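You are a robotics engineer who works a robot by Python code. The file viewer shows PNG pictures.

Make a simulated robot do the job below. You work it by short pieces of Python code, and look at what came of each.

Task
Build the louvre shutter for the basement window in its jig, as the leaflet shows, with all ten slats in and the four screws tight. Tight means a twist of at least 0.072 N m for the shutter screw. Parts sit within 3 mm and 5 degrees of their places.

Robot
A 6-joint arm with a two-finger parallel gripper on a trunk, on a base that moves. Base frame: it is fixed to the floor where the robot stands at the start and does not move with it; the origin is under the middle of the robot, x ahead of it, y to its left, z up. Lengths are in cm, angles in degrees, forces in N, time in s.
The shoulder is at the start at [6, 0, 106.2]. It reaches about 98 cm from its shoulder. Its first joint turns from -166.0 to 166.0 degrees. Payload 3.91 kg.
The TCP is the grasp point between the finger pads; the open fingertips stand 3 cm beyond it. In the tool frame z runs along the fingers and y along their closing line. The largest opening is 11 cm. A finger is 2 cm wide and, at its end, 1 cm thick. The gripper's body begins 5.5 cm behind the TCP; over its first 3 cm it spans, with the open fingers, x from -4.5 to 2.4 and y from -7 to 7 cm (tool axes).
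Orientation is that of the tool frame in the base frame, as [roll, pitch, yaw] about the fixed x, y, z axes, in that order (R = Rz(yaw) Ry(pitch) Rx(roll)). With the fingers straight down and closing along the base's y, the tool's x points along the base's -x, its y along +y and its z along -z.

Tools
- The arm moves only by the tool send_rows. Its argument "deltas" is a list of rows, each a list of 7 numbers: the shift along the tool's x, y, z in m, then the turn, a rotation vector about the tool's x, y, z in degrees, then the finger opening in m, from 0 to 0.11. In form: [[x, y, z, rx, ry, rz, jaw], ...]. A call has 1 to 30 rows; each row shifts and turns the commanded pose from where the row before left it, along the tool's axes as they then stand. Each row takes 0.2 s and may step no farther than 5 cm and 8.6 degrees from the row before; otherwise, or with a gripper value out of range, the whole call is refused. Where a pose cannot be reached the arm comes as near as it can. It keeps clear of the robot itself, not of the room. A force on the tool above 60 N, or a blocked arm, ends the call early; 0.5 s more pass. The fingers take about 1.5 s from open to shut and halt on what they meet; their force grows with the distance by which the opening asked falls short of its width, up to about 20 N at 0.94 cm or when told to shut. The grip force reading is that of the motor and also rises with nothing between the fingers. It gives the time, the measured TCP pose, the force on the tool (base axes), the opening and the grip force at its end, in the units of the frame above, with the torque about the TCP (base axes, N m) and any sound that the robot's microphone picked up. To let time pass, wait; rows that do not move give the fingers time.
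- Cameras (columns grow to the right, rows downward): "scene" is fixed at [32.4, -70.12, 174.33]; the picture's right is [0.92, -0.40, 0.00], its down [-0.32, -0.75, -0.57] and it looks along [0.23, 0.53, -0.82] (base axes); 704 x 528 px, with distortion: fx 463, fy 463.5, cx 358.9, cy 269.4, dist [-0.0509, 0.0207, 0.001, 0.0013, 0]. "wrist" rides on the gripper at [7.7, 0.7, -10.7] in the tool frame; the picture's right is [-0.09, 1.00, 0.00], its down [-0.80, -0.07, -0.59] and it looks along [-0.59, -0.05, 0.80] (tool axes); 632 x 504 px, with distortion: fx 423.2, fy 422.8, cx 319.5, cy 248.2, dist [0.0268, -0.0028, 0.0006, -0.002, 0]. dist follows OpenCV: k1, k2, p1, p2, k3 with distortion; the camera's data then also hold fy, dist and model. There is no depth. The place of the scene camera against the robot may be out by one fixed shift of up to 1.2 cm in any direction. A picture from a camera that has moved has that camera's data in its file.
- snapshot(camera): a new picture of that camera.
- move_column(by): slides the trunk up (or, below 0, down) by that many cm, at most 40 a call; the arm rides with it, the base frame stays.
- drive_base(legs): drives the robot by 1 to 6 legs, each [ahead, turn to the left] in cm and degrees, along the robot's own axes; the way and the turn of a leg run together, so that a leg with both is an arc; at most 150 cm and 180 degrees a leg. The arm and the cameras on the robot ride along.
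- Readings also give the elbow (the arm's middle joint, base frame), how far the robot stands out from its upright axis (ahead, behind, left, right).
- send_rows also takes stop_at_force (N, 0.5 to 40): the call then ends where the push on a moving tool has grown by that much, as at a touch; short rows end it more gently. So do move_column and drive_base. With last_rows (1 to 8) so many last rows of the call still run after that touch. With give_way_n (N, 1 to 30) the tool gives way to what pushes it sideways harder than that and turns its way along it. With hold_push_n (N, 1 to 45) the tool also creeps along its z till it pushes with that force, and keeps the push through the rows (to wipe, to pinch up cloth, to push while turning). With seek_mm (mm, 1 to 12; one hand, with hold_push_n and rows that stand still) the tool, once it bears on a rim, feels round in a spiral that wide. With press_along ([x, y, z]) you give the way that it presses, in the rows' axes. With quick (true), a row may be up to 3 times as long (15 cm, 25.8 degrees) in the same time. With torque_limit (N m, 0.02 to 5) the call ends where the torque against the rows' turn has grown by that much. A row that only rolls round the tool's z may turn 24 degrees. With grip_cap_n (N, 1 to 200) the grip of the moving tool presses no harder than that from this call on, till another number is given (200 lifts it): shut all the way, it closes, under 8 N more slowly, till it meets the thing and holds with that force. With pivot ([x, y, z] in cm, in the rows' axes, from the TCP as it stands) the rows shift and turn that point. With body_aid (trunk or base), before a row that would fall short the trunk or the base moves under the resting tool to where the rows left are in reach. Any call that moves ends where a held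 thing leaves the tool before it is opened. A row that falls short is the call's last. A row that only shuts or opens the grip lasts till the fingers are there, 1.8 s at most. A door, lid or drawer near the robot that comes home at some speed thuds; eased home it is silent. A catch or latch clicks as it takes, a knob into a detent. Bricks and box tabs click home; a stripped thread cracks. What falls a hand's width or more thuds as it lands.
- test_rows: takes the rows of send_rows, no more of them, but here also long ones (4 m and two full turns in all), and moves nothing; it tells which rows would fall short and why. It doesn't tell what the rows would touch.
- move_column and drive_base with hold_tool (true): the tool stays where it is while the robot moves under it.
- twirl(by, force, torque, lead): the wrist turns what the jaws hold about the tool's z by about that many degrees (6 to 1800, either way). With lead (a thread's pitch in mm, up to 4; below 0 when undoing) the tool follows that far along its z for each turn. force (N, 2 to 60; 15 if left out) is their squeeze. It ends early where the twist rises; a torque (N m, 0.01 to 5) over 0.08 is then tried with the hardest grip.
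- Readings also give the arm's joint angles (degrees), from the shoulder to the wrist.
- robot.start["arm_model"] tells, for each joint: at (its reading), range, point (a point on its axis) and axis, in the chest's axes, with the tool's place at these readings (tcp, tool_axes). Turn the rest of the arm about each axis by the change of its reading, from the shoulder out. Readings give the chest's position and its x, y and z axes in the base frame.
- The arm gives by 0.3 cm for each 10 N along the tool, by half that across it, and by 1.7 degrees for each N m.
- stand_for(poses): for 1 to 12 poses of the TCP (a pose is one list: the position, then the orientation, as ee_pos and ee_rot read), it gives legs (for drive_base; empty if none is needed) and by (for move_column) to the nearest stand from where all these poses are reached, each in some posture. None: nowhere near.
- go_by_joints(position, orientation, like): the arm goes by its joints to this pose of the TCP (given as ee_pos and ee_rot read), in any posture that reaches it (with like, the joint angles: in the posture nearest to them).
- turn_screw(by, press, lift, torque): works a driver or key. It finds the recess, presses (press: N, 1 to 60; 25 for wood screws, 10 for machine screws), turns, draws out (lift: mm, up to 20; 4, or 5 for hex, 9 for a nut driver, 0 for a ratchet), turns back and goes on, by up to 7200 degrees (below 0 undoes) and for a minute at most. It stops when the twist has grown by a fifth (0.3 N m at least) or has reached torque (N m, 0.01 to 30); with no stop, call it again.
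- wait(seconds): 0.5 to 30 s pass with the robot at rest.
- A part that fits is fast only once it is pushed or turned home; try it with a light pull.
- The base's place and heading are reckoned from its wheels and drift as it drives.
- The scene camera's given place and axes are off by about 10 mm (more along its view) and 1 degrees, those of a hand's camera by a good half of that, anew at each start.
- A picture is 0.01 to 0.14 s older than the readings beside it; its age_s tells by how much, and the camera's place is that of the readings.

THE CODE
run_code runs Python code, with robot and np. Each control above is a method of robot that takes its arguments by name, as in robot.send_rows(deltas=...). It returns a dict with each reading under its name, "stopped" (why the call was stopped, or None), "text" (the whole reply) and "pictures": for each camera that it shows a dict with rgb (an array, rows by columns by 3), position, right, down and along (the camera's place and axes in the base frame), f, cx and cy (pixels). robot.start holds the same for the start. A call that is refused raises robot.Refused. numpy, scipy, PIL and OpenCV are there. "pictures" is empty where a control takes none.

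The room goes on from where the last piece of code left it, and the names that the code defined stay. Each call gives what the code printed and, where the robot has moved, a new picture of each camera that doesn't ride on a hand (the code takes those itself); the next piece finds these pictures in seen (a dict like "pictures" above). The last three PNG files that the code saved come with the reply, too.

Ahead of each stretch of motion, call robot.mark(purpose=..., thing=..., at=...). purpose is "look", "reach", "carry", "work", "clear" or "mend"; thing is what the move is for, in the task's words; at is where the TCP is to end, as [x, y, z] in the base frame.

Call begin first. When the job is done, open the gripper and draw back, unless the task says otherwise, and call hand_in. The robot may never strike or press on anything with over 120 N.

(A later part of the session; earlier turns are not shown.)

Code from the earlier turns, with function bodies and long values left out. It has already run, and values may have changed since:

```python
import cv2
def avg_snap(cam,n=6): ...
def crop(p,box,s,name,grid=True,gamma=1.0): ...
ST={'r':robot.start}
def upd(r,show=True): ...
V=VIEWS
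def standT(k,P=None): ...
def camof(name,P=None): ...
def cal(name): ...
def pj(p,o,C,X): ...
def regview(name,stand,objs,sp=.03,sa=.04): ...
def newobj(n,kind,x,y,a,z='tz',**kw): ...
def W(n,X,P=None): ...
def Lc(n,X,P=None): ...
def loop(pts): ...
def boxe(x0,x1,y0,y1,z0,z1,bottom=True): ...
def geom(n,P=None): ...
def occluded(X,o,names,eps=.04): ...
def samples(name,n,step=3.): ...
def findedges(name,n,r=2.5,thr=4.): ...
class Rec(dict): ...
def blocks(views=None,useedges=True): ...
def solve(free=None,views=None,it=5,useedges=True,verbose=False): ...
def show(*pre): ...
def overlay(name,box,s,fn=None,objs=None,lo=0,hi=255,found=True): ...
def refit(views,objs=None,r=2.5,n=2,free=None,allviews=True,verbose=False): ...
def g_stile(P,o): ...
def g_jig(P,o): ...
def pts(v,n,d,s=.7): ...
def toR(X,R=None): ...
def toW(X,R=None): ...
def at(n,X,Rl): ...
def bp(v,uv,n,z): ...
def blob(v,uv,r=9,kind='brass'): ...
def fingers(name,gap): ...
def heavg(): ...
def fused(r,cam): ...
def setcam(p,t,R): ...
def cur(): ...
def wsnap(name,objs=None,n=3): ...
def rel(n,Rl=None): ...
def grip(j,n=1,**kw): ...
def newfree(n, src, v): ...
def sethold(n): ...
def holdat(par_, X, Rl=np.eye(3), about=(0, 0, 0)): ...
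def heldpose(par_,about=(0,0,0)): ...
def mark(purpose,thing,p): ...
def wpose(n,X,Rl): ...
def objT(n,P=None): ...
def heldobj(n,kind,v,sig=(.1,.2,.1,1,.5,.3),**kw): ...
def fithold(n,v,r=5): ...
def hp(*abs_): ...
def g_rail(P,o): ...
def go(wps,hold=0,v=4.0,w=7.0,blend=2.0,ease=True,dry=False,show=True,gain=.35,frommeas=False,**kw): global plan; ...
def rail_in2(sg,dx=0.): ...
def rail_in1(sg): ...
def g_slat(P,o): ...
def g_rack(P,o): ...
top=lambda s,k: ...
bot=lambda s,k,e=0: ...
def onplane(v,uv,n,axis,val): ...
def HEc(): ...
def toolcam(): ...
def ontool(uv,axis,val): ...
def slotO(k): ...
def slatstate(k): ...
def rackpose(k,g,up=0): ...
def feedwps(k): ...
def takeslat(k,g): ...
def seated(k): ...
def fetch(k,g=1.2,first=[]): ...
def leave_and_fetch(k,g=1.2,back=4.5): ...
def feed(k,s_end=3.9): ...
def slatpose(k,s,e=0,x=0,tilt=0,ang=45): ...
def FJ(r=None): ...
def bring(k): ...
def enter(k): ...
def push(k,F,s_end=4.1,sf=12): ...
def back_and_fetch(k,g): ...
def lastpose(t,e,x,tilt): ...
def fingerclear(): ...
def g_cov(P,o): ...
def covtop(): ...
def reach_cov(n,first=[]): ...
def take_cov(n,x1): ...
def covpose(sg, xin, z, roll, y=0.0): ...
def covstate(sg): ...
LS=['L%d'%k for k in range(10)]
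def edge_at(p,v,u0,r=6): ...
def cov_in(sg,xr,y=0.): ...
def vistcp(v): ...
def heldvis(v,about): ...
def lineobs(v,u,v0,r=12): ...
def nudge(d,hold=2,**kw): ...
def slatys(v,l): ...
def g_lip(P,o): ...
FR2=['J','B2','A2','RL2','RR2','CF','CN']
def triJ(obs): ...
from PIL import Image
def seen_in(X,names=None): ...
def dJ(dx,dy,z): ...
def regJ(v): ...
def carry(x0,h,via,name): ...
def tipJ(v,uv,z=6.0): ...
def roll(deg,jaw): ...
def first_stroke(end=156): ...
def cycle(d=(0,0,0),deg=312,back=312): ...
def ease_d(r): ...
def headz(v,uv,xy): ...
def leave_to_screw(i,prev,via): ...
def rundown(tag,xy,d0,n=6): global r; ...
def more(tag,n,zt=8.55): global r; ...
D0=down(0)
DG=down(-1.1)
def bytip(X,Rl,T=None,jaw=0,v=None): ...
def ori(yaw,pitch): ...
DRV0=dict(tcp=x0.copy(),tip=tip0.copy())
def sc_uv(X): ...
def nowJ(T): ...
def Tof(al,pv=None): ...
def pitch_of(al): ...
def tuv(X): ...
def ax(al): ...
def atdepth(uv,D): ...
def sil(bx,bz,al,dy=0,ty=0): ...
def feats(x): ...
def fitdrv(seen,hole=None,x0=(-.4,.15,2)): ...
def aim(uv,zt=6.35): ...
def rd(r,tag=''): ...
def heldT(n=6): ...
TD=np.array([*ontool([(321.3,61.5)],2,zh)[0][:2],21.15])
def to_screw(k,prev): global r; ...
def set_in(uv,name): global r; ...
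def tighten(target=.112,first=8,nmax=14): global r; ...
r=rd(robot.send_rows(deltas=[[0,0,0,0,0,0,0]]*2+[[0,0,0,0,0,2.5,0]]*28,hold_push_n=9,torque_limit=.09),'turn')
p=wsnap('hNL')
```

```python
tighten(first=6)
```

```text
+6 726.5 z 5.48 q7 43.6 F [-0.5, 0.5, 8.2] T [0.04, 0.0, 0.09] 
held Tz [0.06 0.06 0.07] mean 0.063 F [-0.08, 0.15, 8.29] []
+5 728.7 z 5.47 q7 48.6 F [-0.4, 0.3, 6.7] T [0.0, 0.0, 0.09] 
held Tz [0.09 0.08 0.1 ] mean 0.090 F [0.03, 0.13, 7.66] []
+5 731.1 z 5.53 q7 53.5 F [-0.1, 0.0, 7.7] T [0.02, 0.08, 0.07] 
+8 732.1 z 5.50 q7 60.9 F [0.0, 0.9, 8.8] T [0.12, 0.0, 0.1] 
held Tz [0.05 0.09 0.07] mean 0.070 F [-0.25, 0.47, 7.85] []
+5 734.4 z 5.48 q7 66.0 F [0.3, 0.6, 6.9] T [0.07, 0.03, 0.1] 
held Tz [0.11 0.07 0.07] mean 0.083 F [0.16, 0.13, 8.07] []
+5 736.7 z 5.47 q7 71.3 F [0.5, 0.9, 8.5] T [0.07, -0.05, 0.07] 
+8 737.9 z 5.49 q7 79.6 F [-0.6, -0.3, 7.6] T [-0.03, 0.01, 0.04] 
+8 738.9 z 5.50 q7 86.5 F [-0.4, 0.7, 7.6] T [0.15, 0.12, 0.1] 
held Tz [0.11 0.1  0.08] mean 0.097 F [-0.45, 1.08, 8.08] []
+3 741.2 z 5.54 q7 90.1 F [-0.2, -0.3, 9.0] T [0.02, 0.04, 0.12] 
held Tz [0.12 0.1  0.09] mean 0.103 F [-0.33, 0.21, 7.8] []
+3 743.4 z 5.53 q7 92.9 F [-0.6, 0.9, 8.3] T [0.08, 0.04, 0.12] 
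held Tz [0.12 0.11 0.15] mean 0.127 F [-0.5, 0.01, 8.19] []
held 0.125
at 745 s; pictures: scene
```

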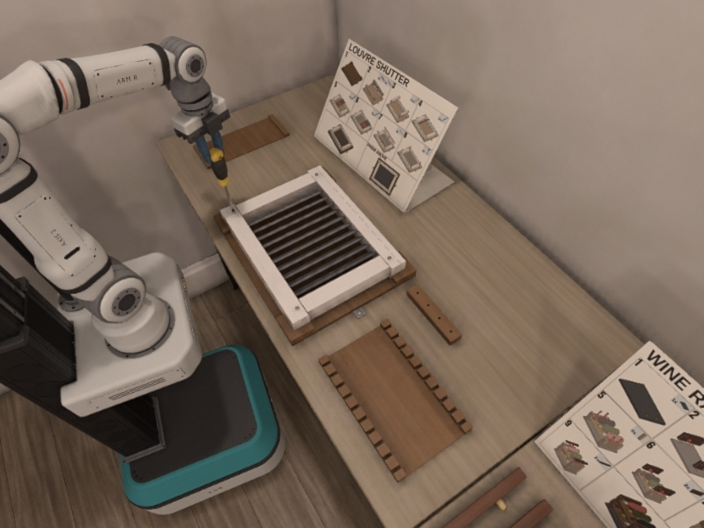

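```python
heldT(6)
p=wsnap('iNL');crop(p,(220,30,420,270),4,'/tmp/a.png');crop(p,(300,38,344,82),14,'/tmp/b.png');print(ST['r']['finger_gap'])
```

```text
held Tz [0.09 0.11 0.08 0.14 0.13 0.11] mean 0.110 F [-0.44, 0.35, 7.67] []
2.42
at 748 s; pictures: scene, a.png, b.png
```

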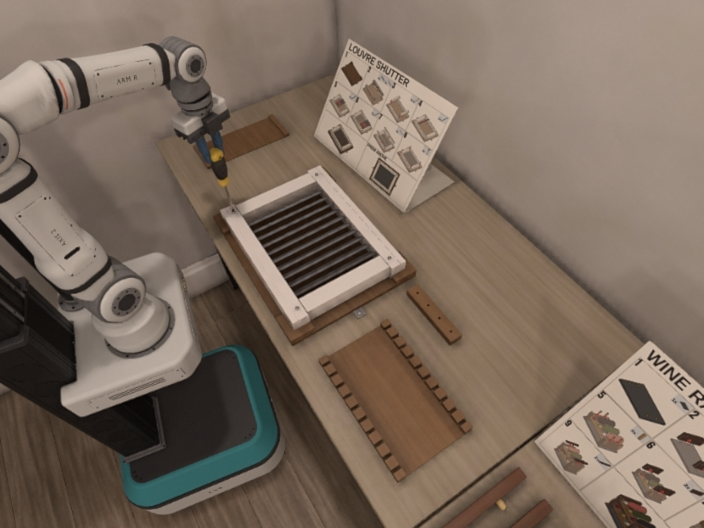

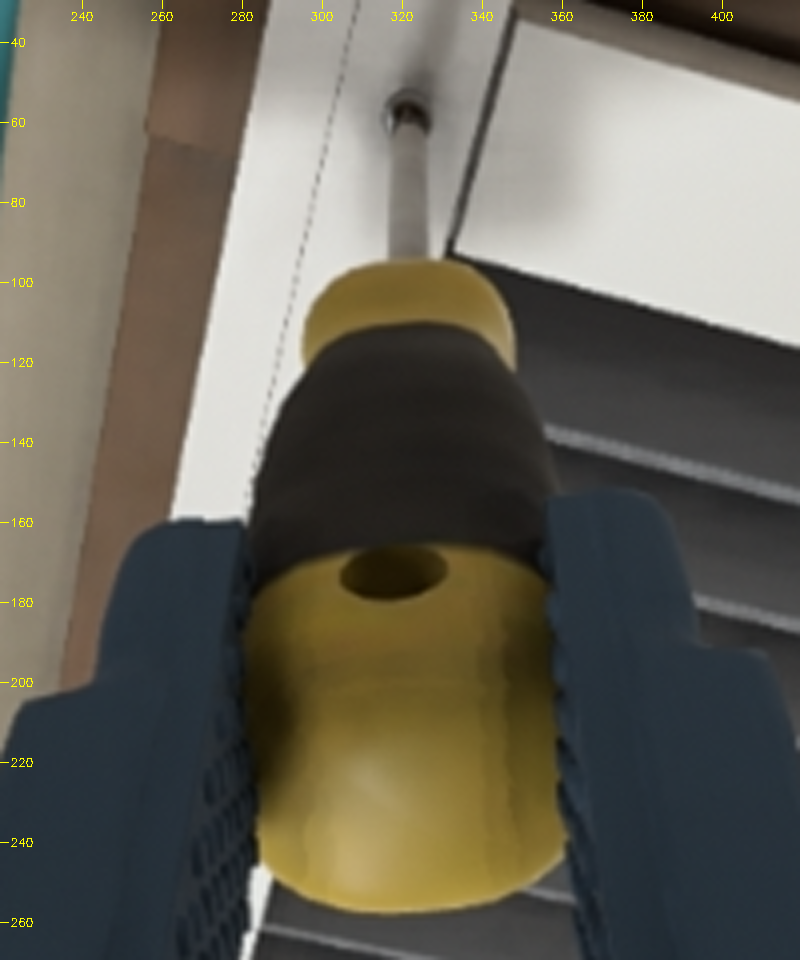

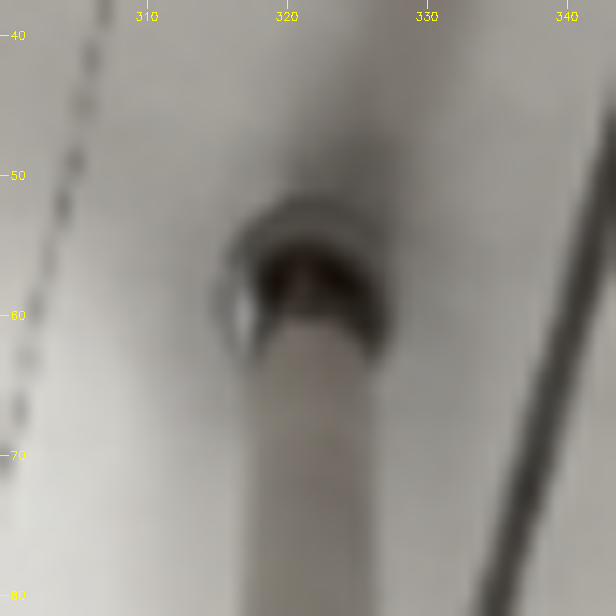

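```python
to_screw('FL','screw 3')
```

```text
out [0.8, -0.1, -0.7] [0.0, 0.0, -0.02] 2.42
t 755.3 pos [ 56.502  23.404 109.548] err [ 0.097  0.014 -0.045] [-0.06   0.096 -0.18 ] F [0.0, 0.6, -1.0] T [-0.02, -0.05, 0.0] gap 2.42 19.7  mean force: [-0.14, 0.37, -0.9]
[12.349 17.191  6.405] (array([12.371, 17.227, 27.555]), array([-0.042,  0.105, -0.18 ])) [-23.6, 26.6, 0.0, 69.2, 0.0, 84.2, -76.4]
aligned head at [[321.241  57.429]]
at 755 s; pictures: scene, b.png, a.png
```

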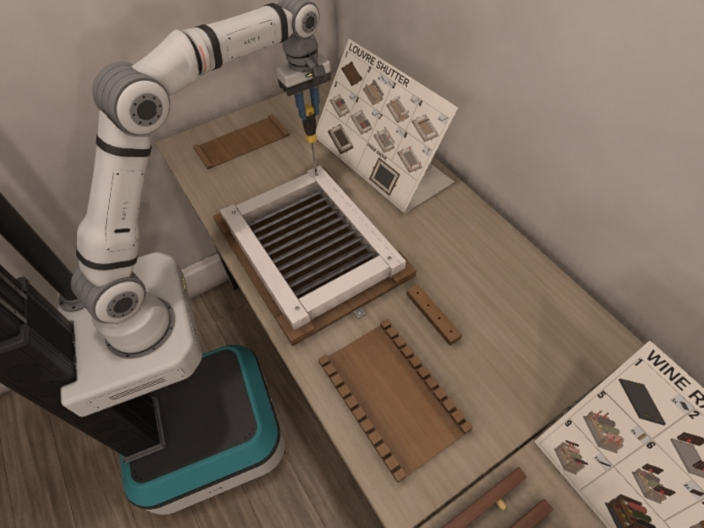

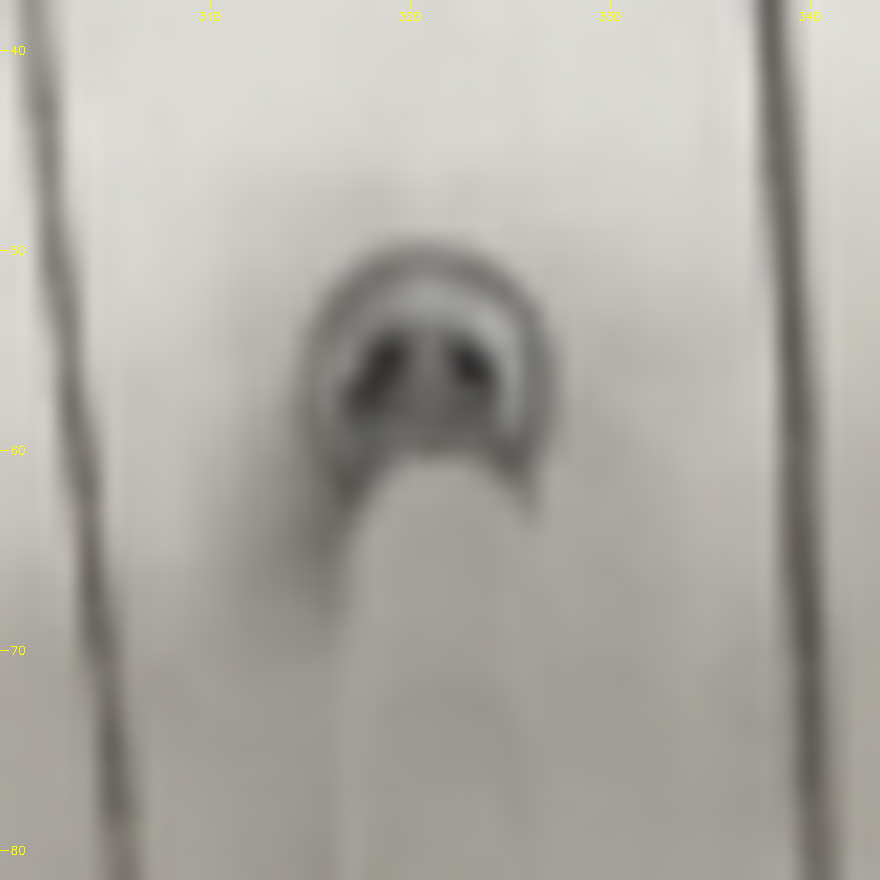

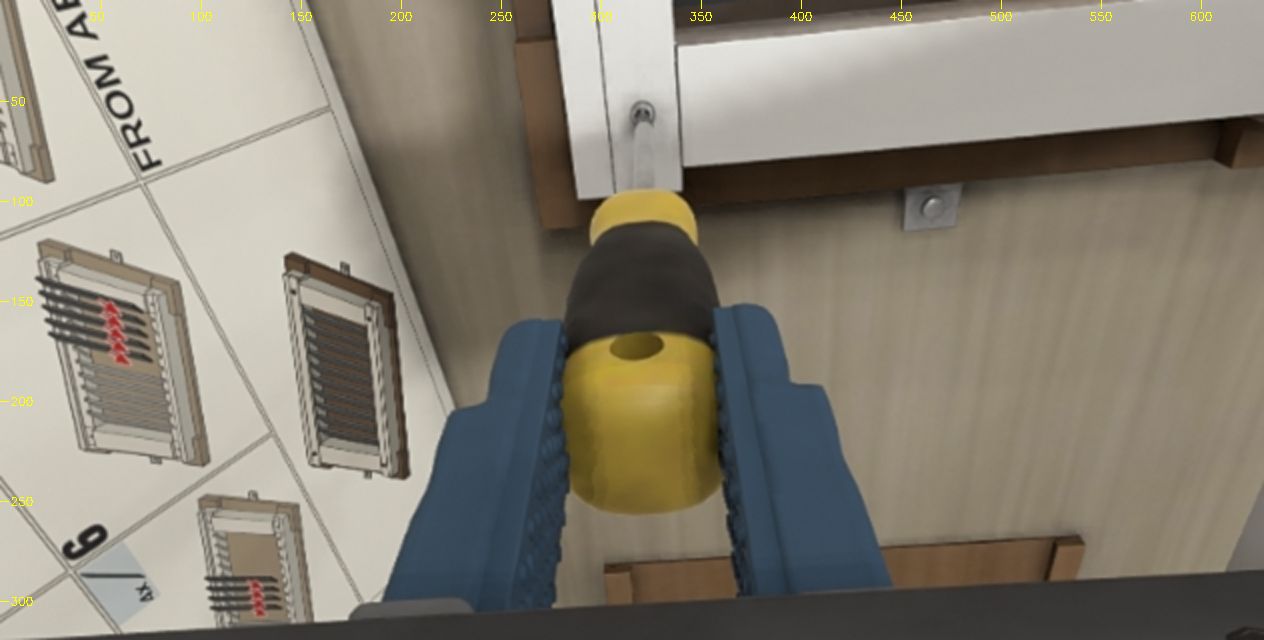

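```python
TD[0]=0.06
set_in((320.8,57.6),'screw 4')
r=rd(robot.send_rows(deltas=[[0,0,0,0,0,0,0]]*2+[[0,0,0,0,0,3.3,0]]*28,hold_push_n=9,torque_limit=.1),'turn')
heldT(4)
p=wsnap('hFL');crop(p,(300,38,344,82),14,'/tmp/b.png')
```

```text
offset [-0.05 -0.03] down 0.91
in 757.0 z 5.55 q7 -76.3 F [-0.3, -0.3, 2.5] T [-0.05, -0.03, 0.02] 
turn 761.1 z 5.48 q7 -41.5 F [-0.1, -1.3, 0.7] T [0.01, -0.01, 0.02] stopped in row 14: the torque grew by the amount asked; the commanded pose is now the measured one
held Tz [-0.05  0.    0.    0.01] mean -0.010 F [0.05, 0.1, 0.91] []
at 763 s; pictures: scene, b.png
```

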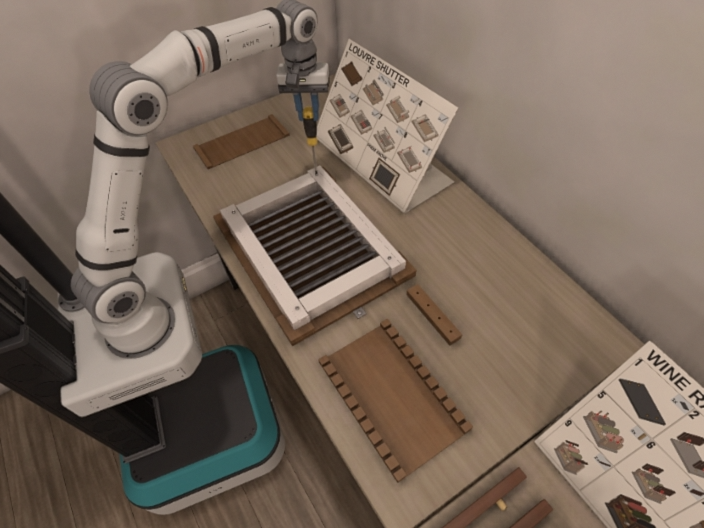

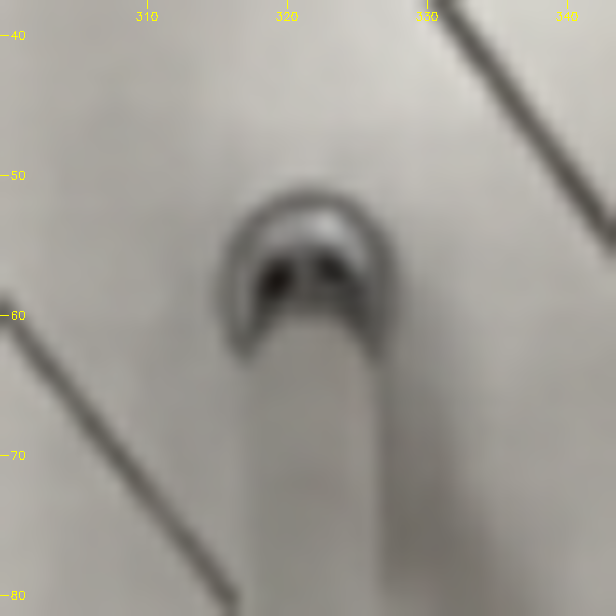

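```python
r=rd(robot.send_rows(deltas=[[0,0,0,0,0,0,0]]*3+[[0,0,0,0,0,2,0]]*3,hold_push_n=9),'press')
m=heldT(4)
```

```text
press 764.9 z 5.45 q7 -35.6 F [0.2, -0.7, 9.2] T [0.0, 0.02, 0.1] 
held Tz [0.09 0.08 0.09 0.11] mean 0.092 F [-0.28, -0.12, 8.77] []
at 767 s; pictures: scene
```

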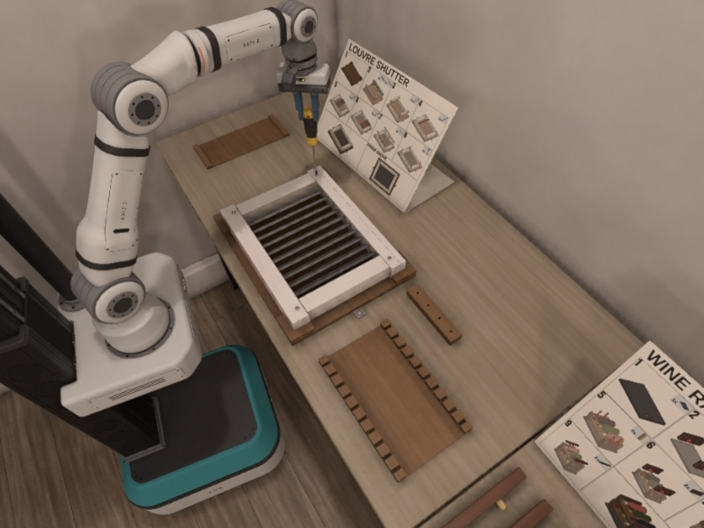

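```python
for k in range(8):
    r=rd(robot.send_rows(deltas=[[0,0,0,0,0,2.5,0]]*3),'+7.5')
    m=(4*heldT(4)+r['wrist_torque'][2])/5
    if m>=.112 or not 4<r['contact_force'][2]<15: break
print(m)
```

```text
+7.5 767.8 z 5.50 q7 -28.4 F [0.0, 0.0, 5.7] T [0.0, -0.02, 0.12] 
held Tz [0.1  0.12 0.12 0.13] mean 0.117 F [-0.06, -0.11, 6.13] []
0.118
at 770 s; pictures: scene
```

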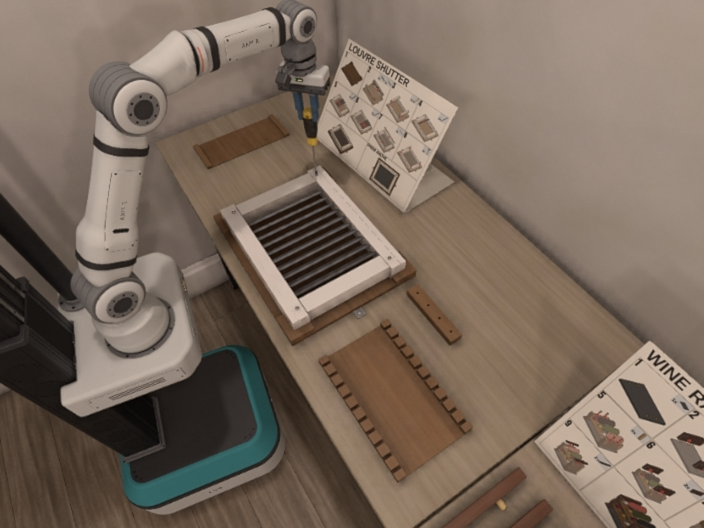

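```python
m0=heldT(6)
r=rd(robot.send_rows(deltas=[[0,0,.0006,0,0,1.5,0]]+[[0,0,0,0,0,1.5,0]]*5),'+9')
m1=heldT(10);print(ST['r']['text'])
```

```text
held Tz [0.13 0.1  0.1  0.09 0.14 0.1 ] mean 0.110 F [0.15, -0.35, 5.98] []
+9 774.5 z 5.48 q7 -19.1 F [-0.4, -0.1, 7.6] T [-0.09, 0.14, 0.13] 
held Tz [0.11 0.12 0.11 0.1  0.12 0.12 0.1  0.12 0.08 0.1 ] mean 0.108 F [-0.78, -0.56, 8.34] []
t: 779.6
ee_pos: [56.33, 23.66, 108.61]
ee_rot: [-179.6, 0.0, -136.9]
contact_force: [-0.8, -0.7, 7.7]
mean force: [-0.78, -0.56, 8.34]
wrist_torque: [-0.1, 0.1, 0.1]
finger_gap: 2.43
finger_force: 19.2
joint angles: [-23.9, 26.6, 0.0, 70.7, -0.4, 82.5, -19.1]
elbow: [22.16, 8.58, 130.53]
trunk travel left (down, up): [-38.5, 22.5]
robot x, y, heading: [-3.06, -0.0, 0.1]
stands out: [65.1, 26.0, 29.4, 26.3]
chest position: [-3.13, -0.06, 95.93]
chest axes: [[1.0, -0.0004, 0.0005], [0.0004, 1.0, 0.0002], [-0.0005, -0.0002, 1.0]]
at 780 s; pictures: scene
```

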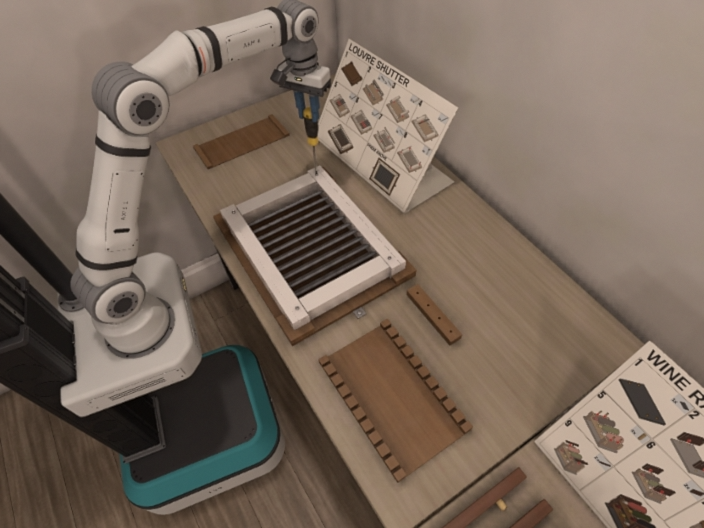

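```python
mark('clear','screw 4',cur()[0]+np.array([0,0,2]))
r=upd(robot.send_rows(deltas=[[0,0,-.001,0,0,-5,0],[0,0,-.004,0,0,-1,0],[0,0,-.008,0,0,0,0]]),False)
print('out',r['contact_force'],r['wrist_torque'],r['finger_gap'])
ST['cmd']=cur();x=nowJ(TD);Rl=objT('J')[0].T@toW(*cur())[1]
PV2=np.array([-.3,0,1.55]);TIP=np.array([41.6,-8.55,0.0])
def T2(al): return PV2+19.6*np.array([-np.sin(np.radians(al)),0,np.cos(np.radians(al))])
def pit2(al): return -33*(87-al)/88
w=[bytip((x[0],x[1]-1,8.2),Rl,TD,v=2),bytip((16,-5,8.2),ori(10,-5),TD,v=4),bytip((25,-9.5,6.5),ori(0,-16),TD,v=4),bytip(TIP+(-1,0,2.2),ori(-1.1,-33),TD,v=3.5),bytip(TIP+(0,0,.5),ori(-1.1,-33),TD,v=1.0)]
mark('carry','screwdriver',at('J',DRV0['tcp'],DG)[0])
s=go(w,dry=True)
for P,R,j in s[::2]: 
    t,Rw=toW(P,R);print(Lc('J',t).round(1),Lc('J',t+Rw@TD).round(1))
```

```text
out [0.3, 0.0, -0.8] [0.0, -0.01, 0.02] 2.43
rows 17 ik worst 0.00 qmin [-24.  24.   0.  68.  -0.  40. -25.] qmax [  2.  39.   0.  71.   8.  85. -13.] maxstep [4. 2. 0. 1. 1. 7. 2.]
every row is in reach
[12.4 17.2 28. ] [12.5 17.   6.8]
[12.6 13.2 29.3] [13.  13.1  8.2]
[13.3  5.7 29.3] [14.2  5.9  8.2]
[14.  -1.8 29.3] [15.4 -1.5  8.2]
[16.6 -7.3 28.1] [20.3 -7.1  7.3]
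[21.5 -9.2 25.3] [28.6 -9.2  5.4]
[26.8 -8.6 21.6] [37.  -8.8  3. ]
[29.7 -8.3 19. ] [41.1 -8.6  1.3]
[30.1 -8.3 18.3] [41.6 -8.6  0.5]
at 781 s; pictures: scene
```

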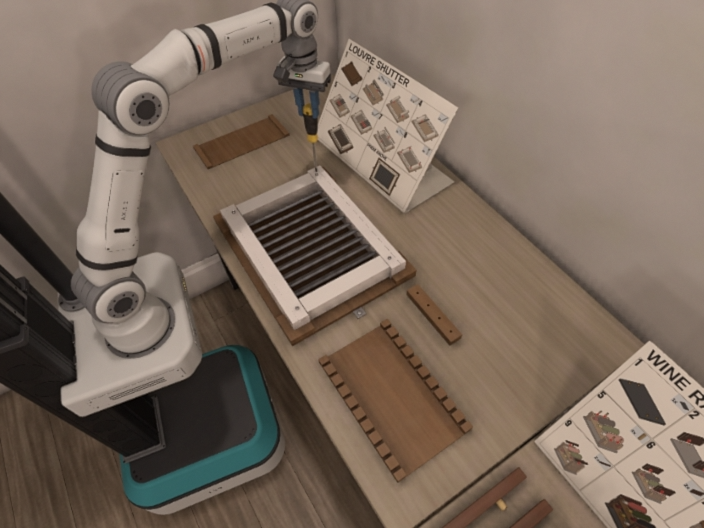

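```python
r=go(w,hold=1,gain=0)
print(nowJ(TD),rel('J',ori(-1.1,-33)))
p=wsnap('z1');crop(p,(0,0,632,320),2,'/tmp/a.png')
s=avg_snap('scene',4);crop(s,(390,140,490,240),9,'/tmp/b.png');print(sc_uv(nowJ(TD)))
```

```text
t 784.5 pos [ 78.501   1.243 100.254] err [-0.021 -0.187 -0.009] [ 0.049 -0.061  0.248] F [-0.5, 0.1, -0.9] T [-0.01, 0.05, 0.03] gap 2.43 19.3 
[41.569 -8.669  0.505] (array([30.08 , -8.494, 18.262]), array([ 0.038, -0.069,  0.248]))
[[457.989 199.667]]
at 784 s; pictures: scene, a.png, b.png
```

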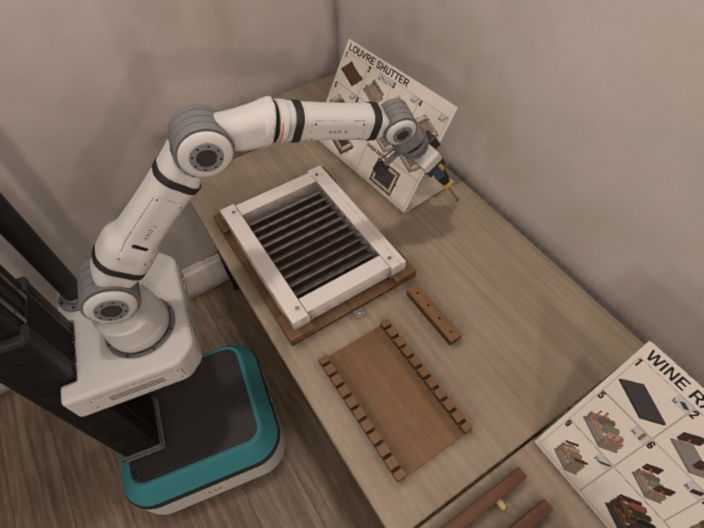

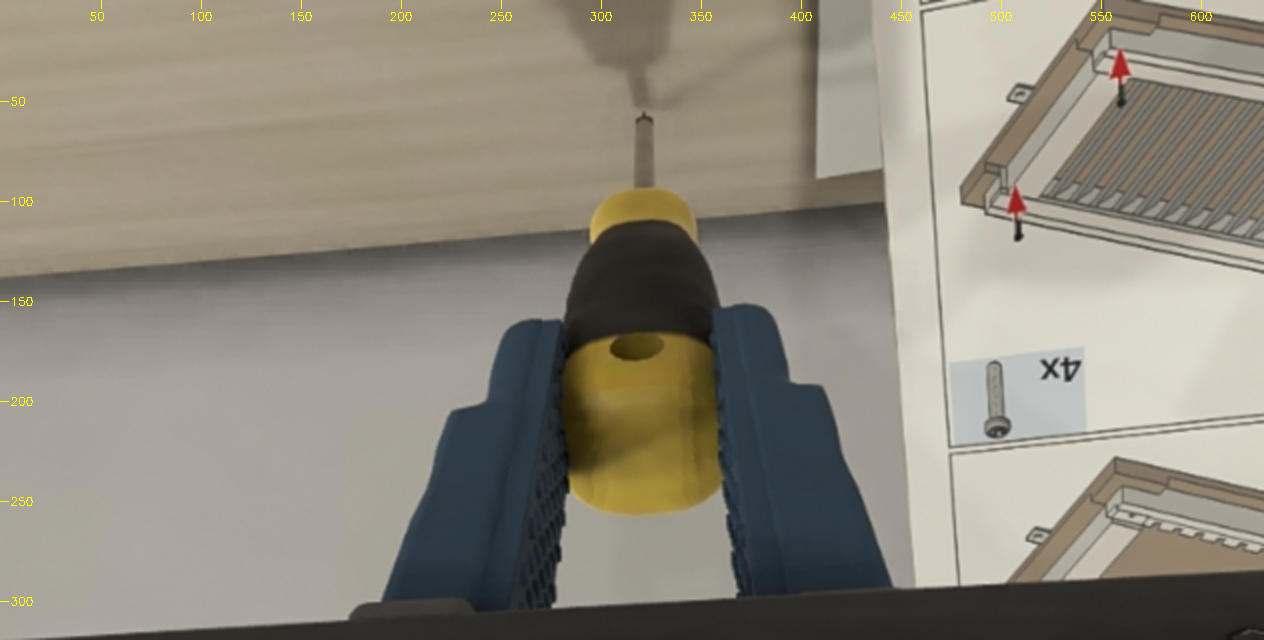

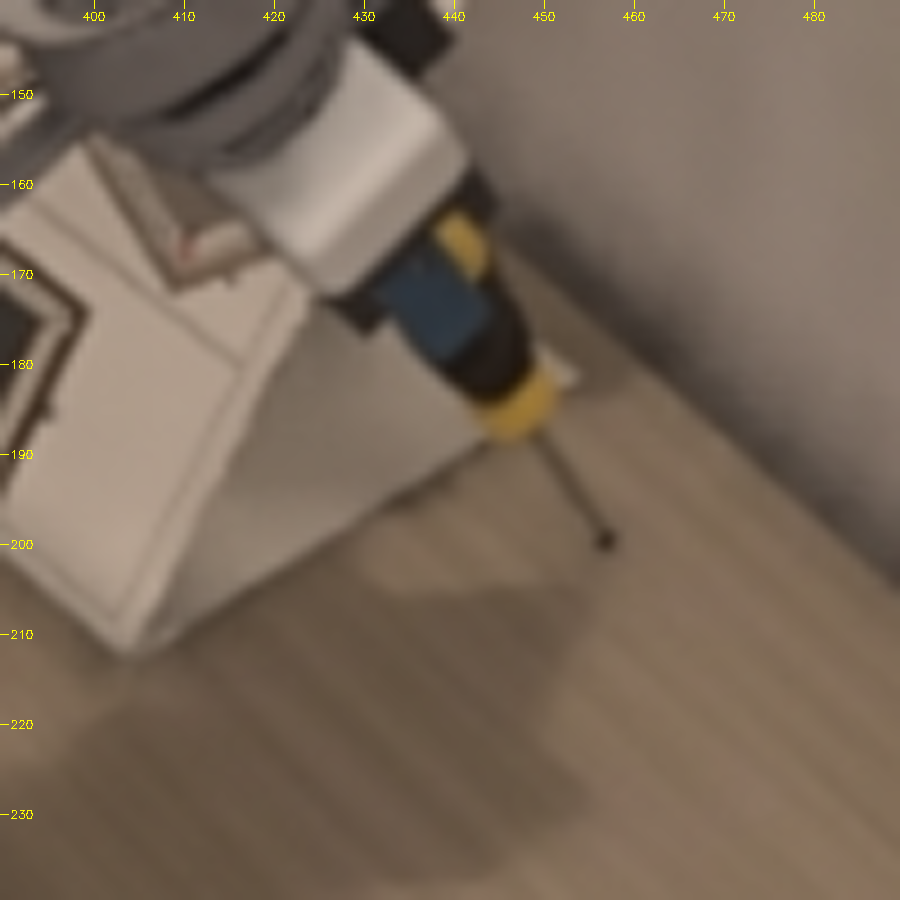

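```python
w=[bytip(TIP+(0,0,.1),ori(-1.1,-33),T2(-1.3),v=.4)]
for al in (8,17,26,35,44,53,62,71,78,84): w.append(bytip(TIP+(0,0,.1+.25*al/87),ori(-1.1,pit2(al)),T2(al),v=1.2))
r=go(w,hold=1,gain=0,ease=False,stop_at_force=10,grip_cap_n=12)
print(rel('J',DG),DRV0)
p=wsnap('z2');crop(p,(230,110,410,305),5,'/tmp/a.png',gamma=.7)
s=avg_snap('scene',4);crop(s,(380,165,480,245),10,'/tmp/b.png')
```

```text
t 792.2 pos [70.216  0.106 85.61 ] err [-0.024  0.026  0.067] [-0.046 -0.495 -0.058] F [1.9, -1.3, 2.1] T [0.03, -0.25, -0.05] gap 2.46 12.5 
(array([21.725, -8.139,  3.618]), array([-0.156, -1.604, -0.057])) {'tcp': array([22.186, -8.164,  3.107]), 'tip': array([41.782, -8.54 ,  0.607])}
at 792 s; pictures: scene, a.png, b.png
```

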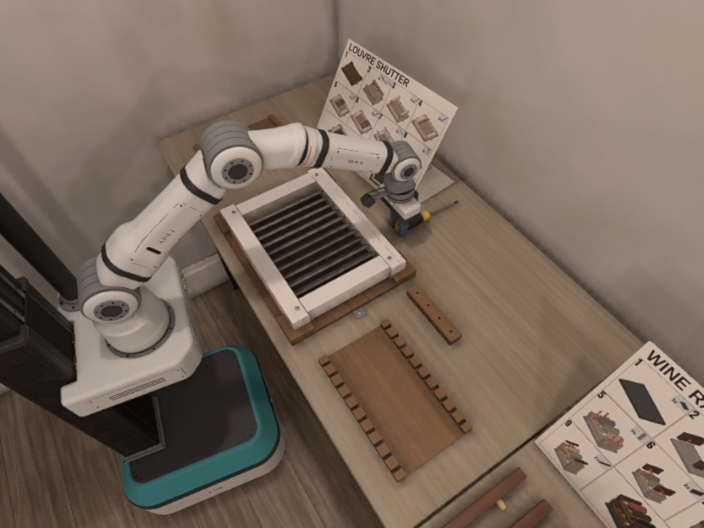

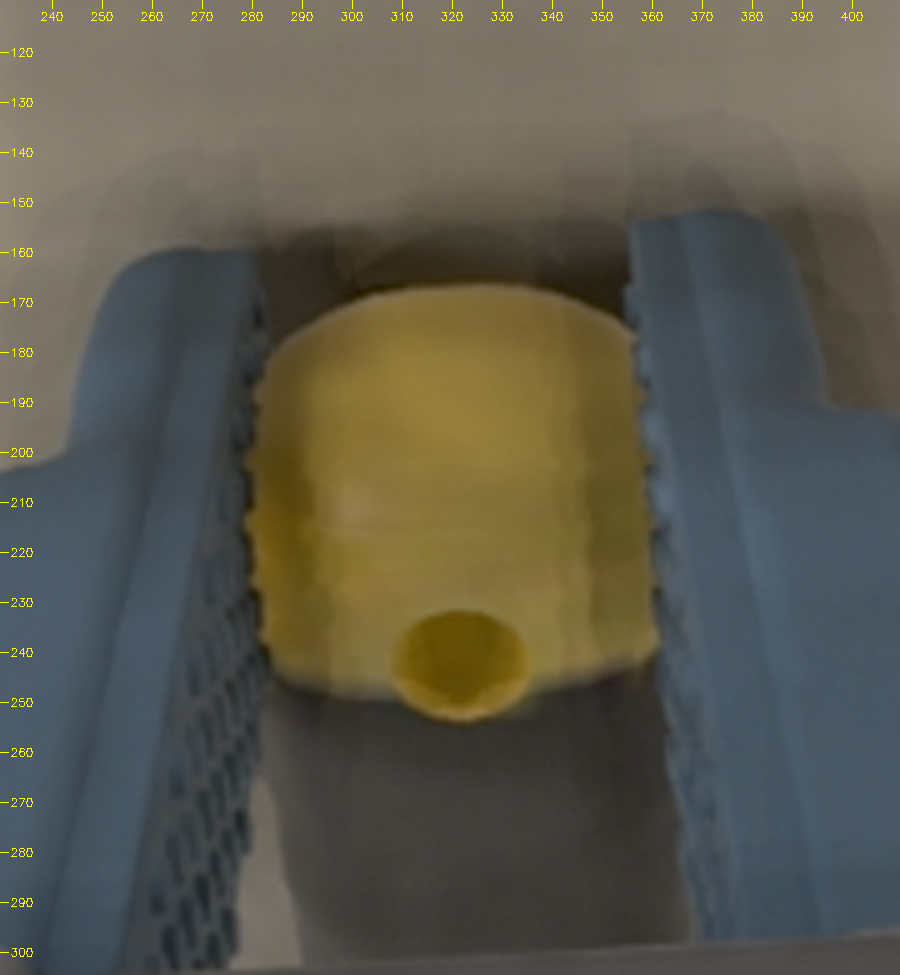

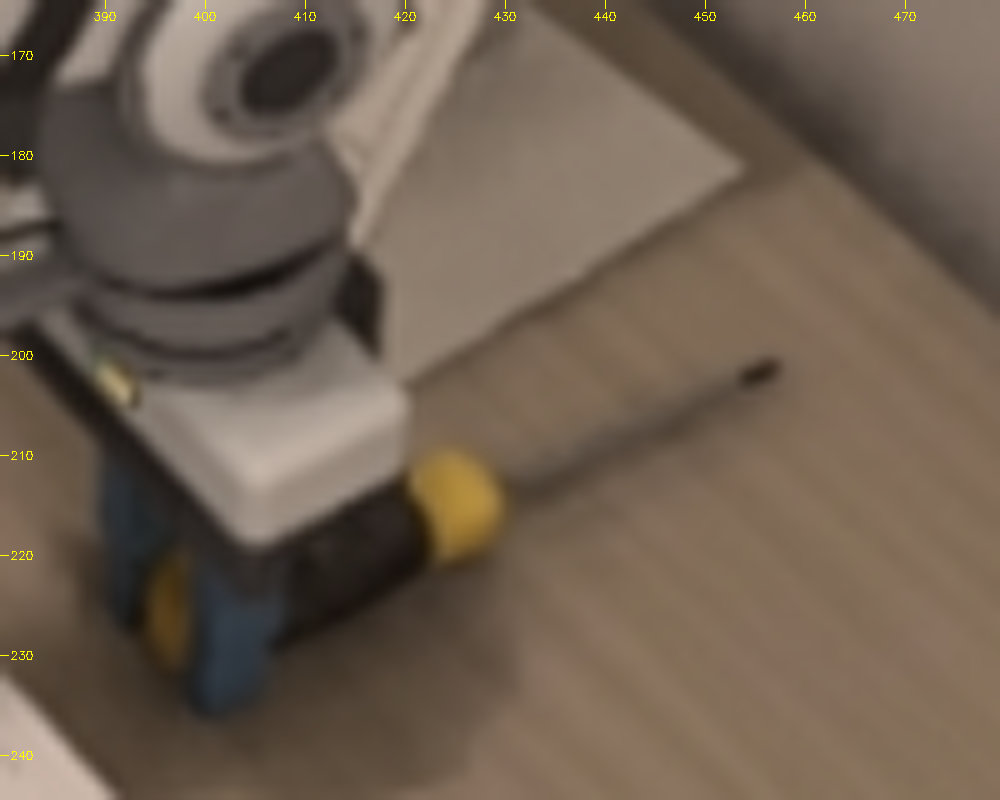

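```python
p0,R0=ST['cmd']
r=go([(p0+np.array([0,0,-.38]),R0,0,.13)],ease=False,hold=0,gain=0,stop_at_force=5)
print(rel('J'))
x0=rel('J');pe=at('J',(10,-14,25),D0)[0]
mark('clear','screwdriver',pe)
r=grip(4.8,grip_cap_n=200);ST['cmd']=cur()
p=wsnap('z3');crop(p,(200,110,440,305),4,'/tmp/a.png',gamma=.7)
```

```text
t 793.6 pos [70.168  0.074 85.489] err [-0.073 -0.006  0.325] [ 0.047 -0.481  0.02 ] F [-0.3, 0.4, 1.4] T [-0.01, 0.03, 0.02] gap 2.45 12.4 STOP stopped in row 3: the force on the tool changed by as much a
[21.672 -8.161  3.496]
pos [70.23, 0.2, 85.47] rot [179.8, 1.2, -170.8] F [-0.3, -0.5, 0.3] T [0.03, -0.01, 0.02] gap 4.83 gf 0.0 stop None
   > mean force: [0.01, 0.09, 0.45]
   > joints allow a turn about the tool's z of: [180.0, -160.0]
at 794 s; pictures: scene, a.png
```

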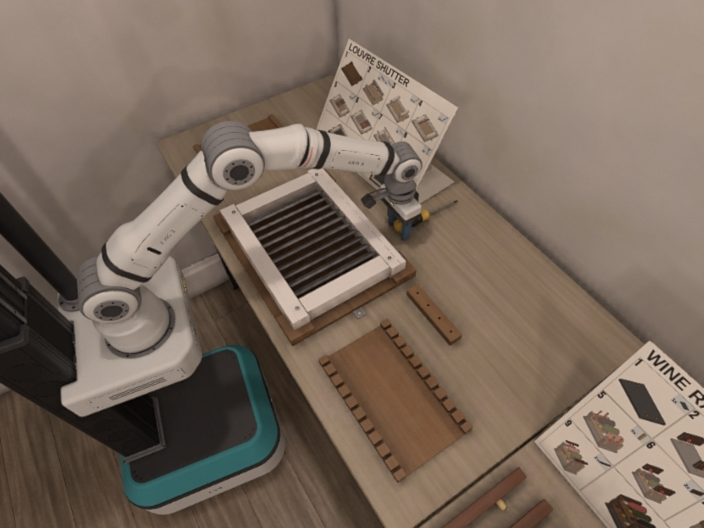

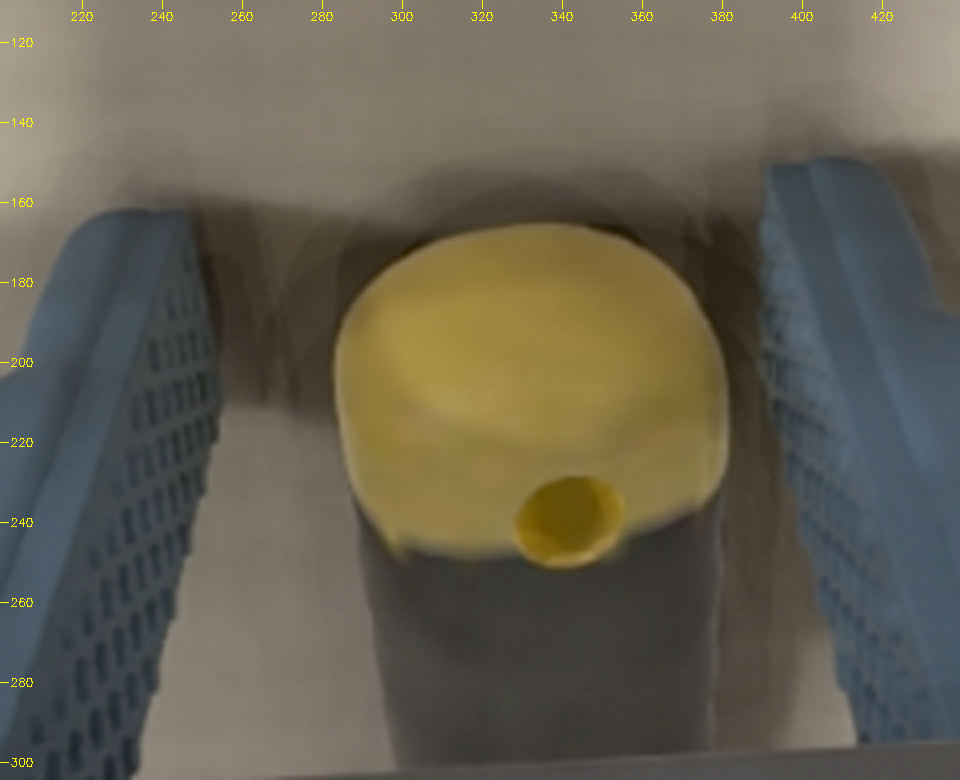

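```python
x0=rel('J')
w=[at('J',(x0[0],x0[1]+.15,11),DG)+(5.2,2.0),at('J',(-12,0,36),D0)+(7.0,4.5)]
mark('clear','screwdriver',w[-1][0])
r=go(w,hold=1,gain=0)
p=wsnap('fin');print(regJ('fin'));crop(p,(80,0,560,310),3,'/tmp/a.png',grid=False)
overlay('fin',(80,0,560,310),3,'/tmp/b.png',objs=FR2+LS)
s=avg_snap('scene',6);V['S7']=s
Image.fromarray(np.hstack([cv2.resize(V[k]['rgb'][20:500,130:560],None,fx=1.65,fy=1.65,interpolation=cv2.INTER_CUBIC) for k in('S1','S7')])).save('/tmp/c.png')
```

```text
t 798.1 pos [ 35.61    2.164 117.941] err [ 0.028  0.046 -0.051] [-0.119 -0.347 -0.013] F [-0.1, -0.3, 0.4] T [-0.02, 0.02, -0.03] gap 6.95 0.1 
(array([-11.905,   0.046,  35.908]), array([-0.405, -0.143, 89.978]))
at 798 s; pictures: scene, a.png, b.png, c.png
```

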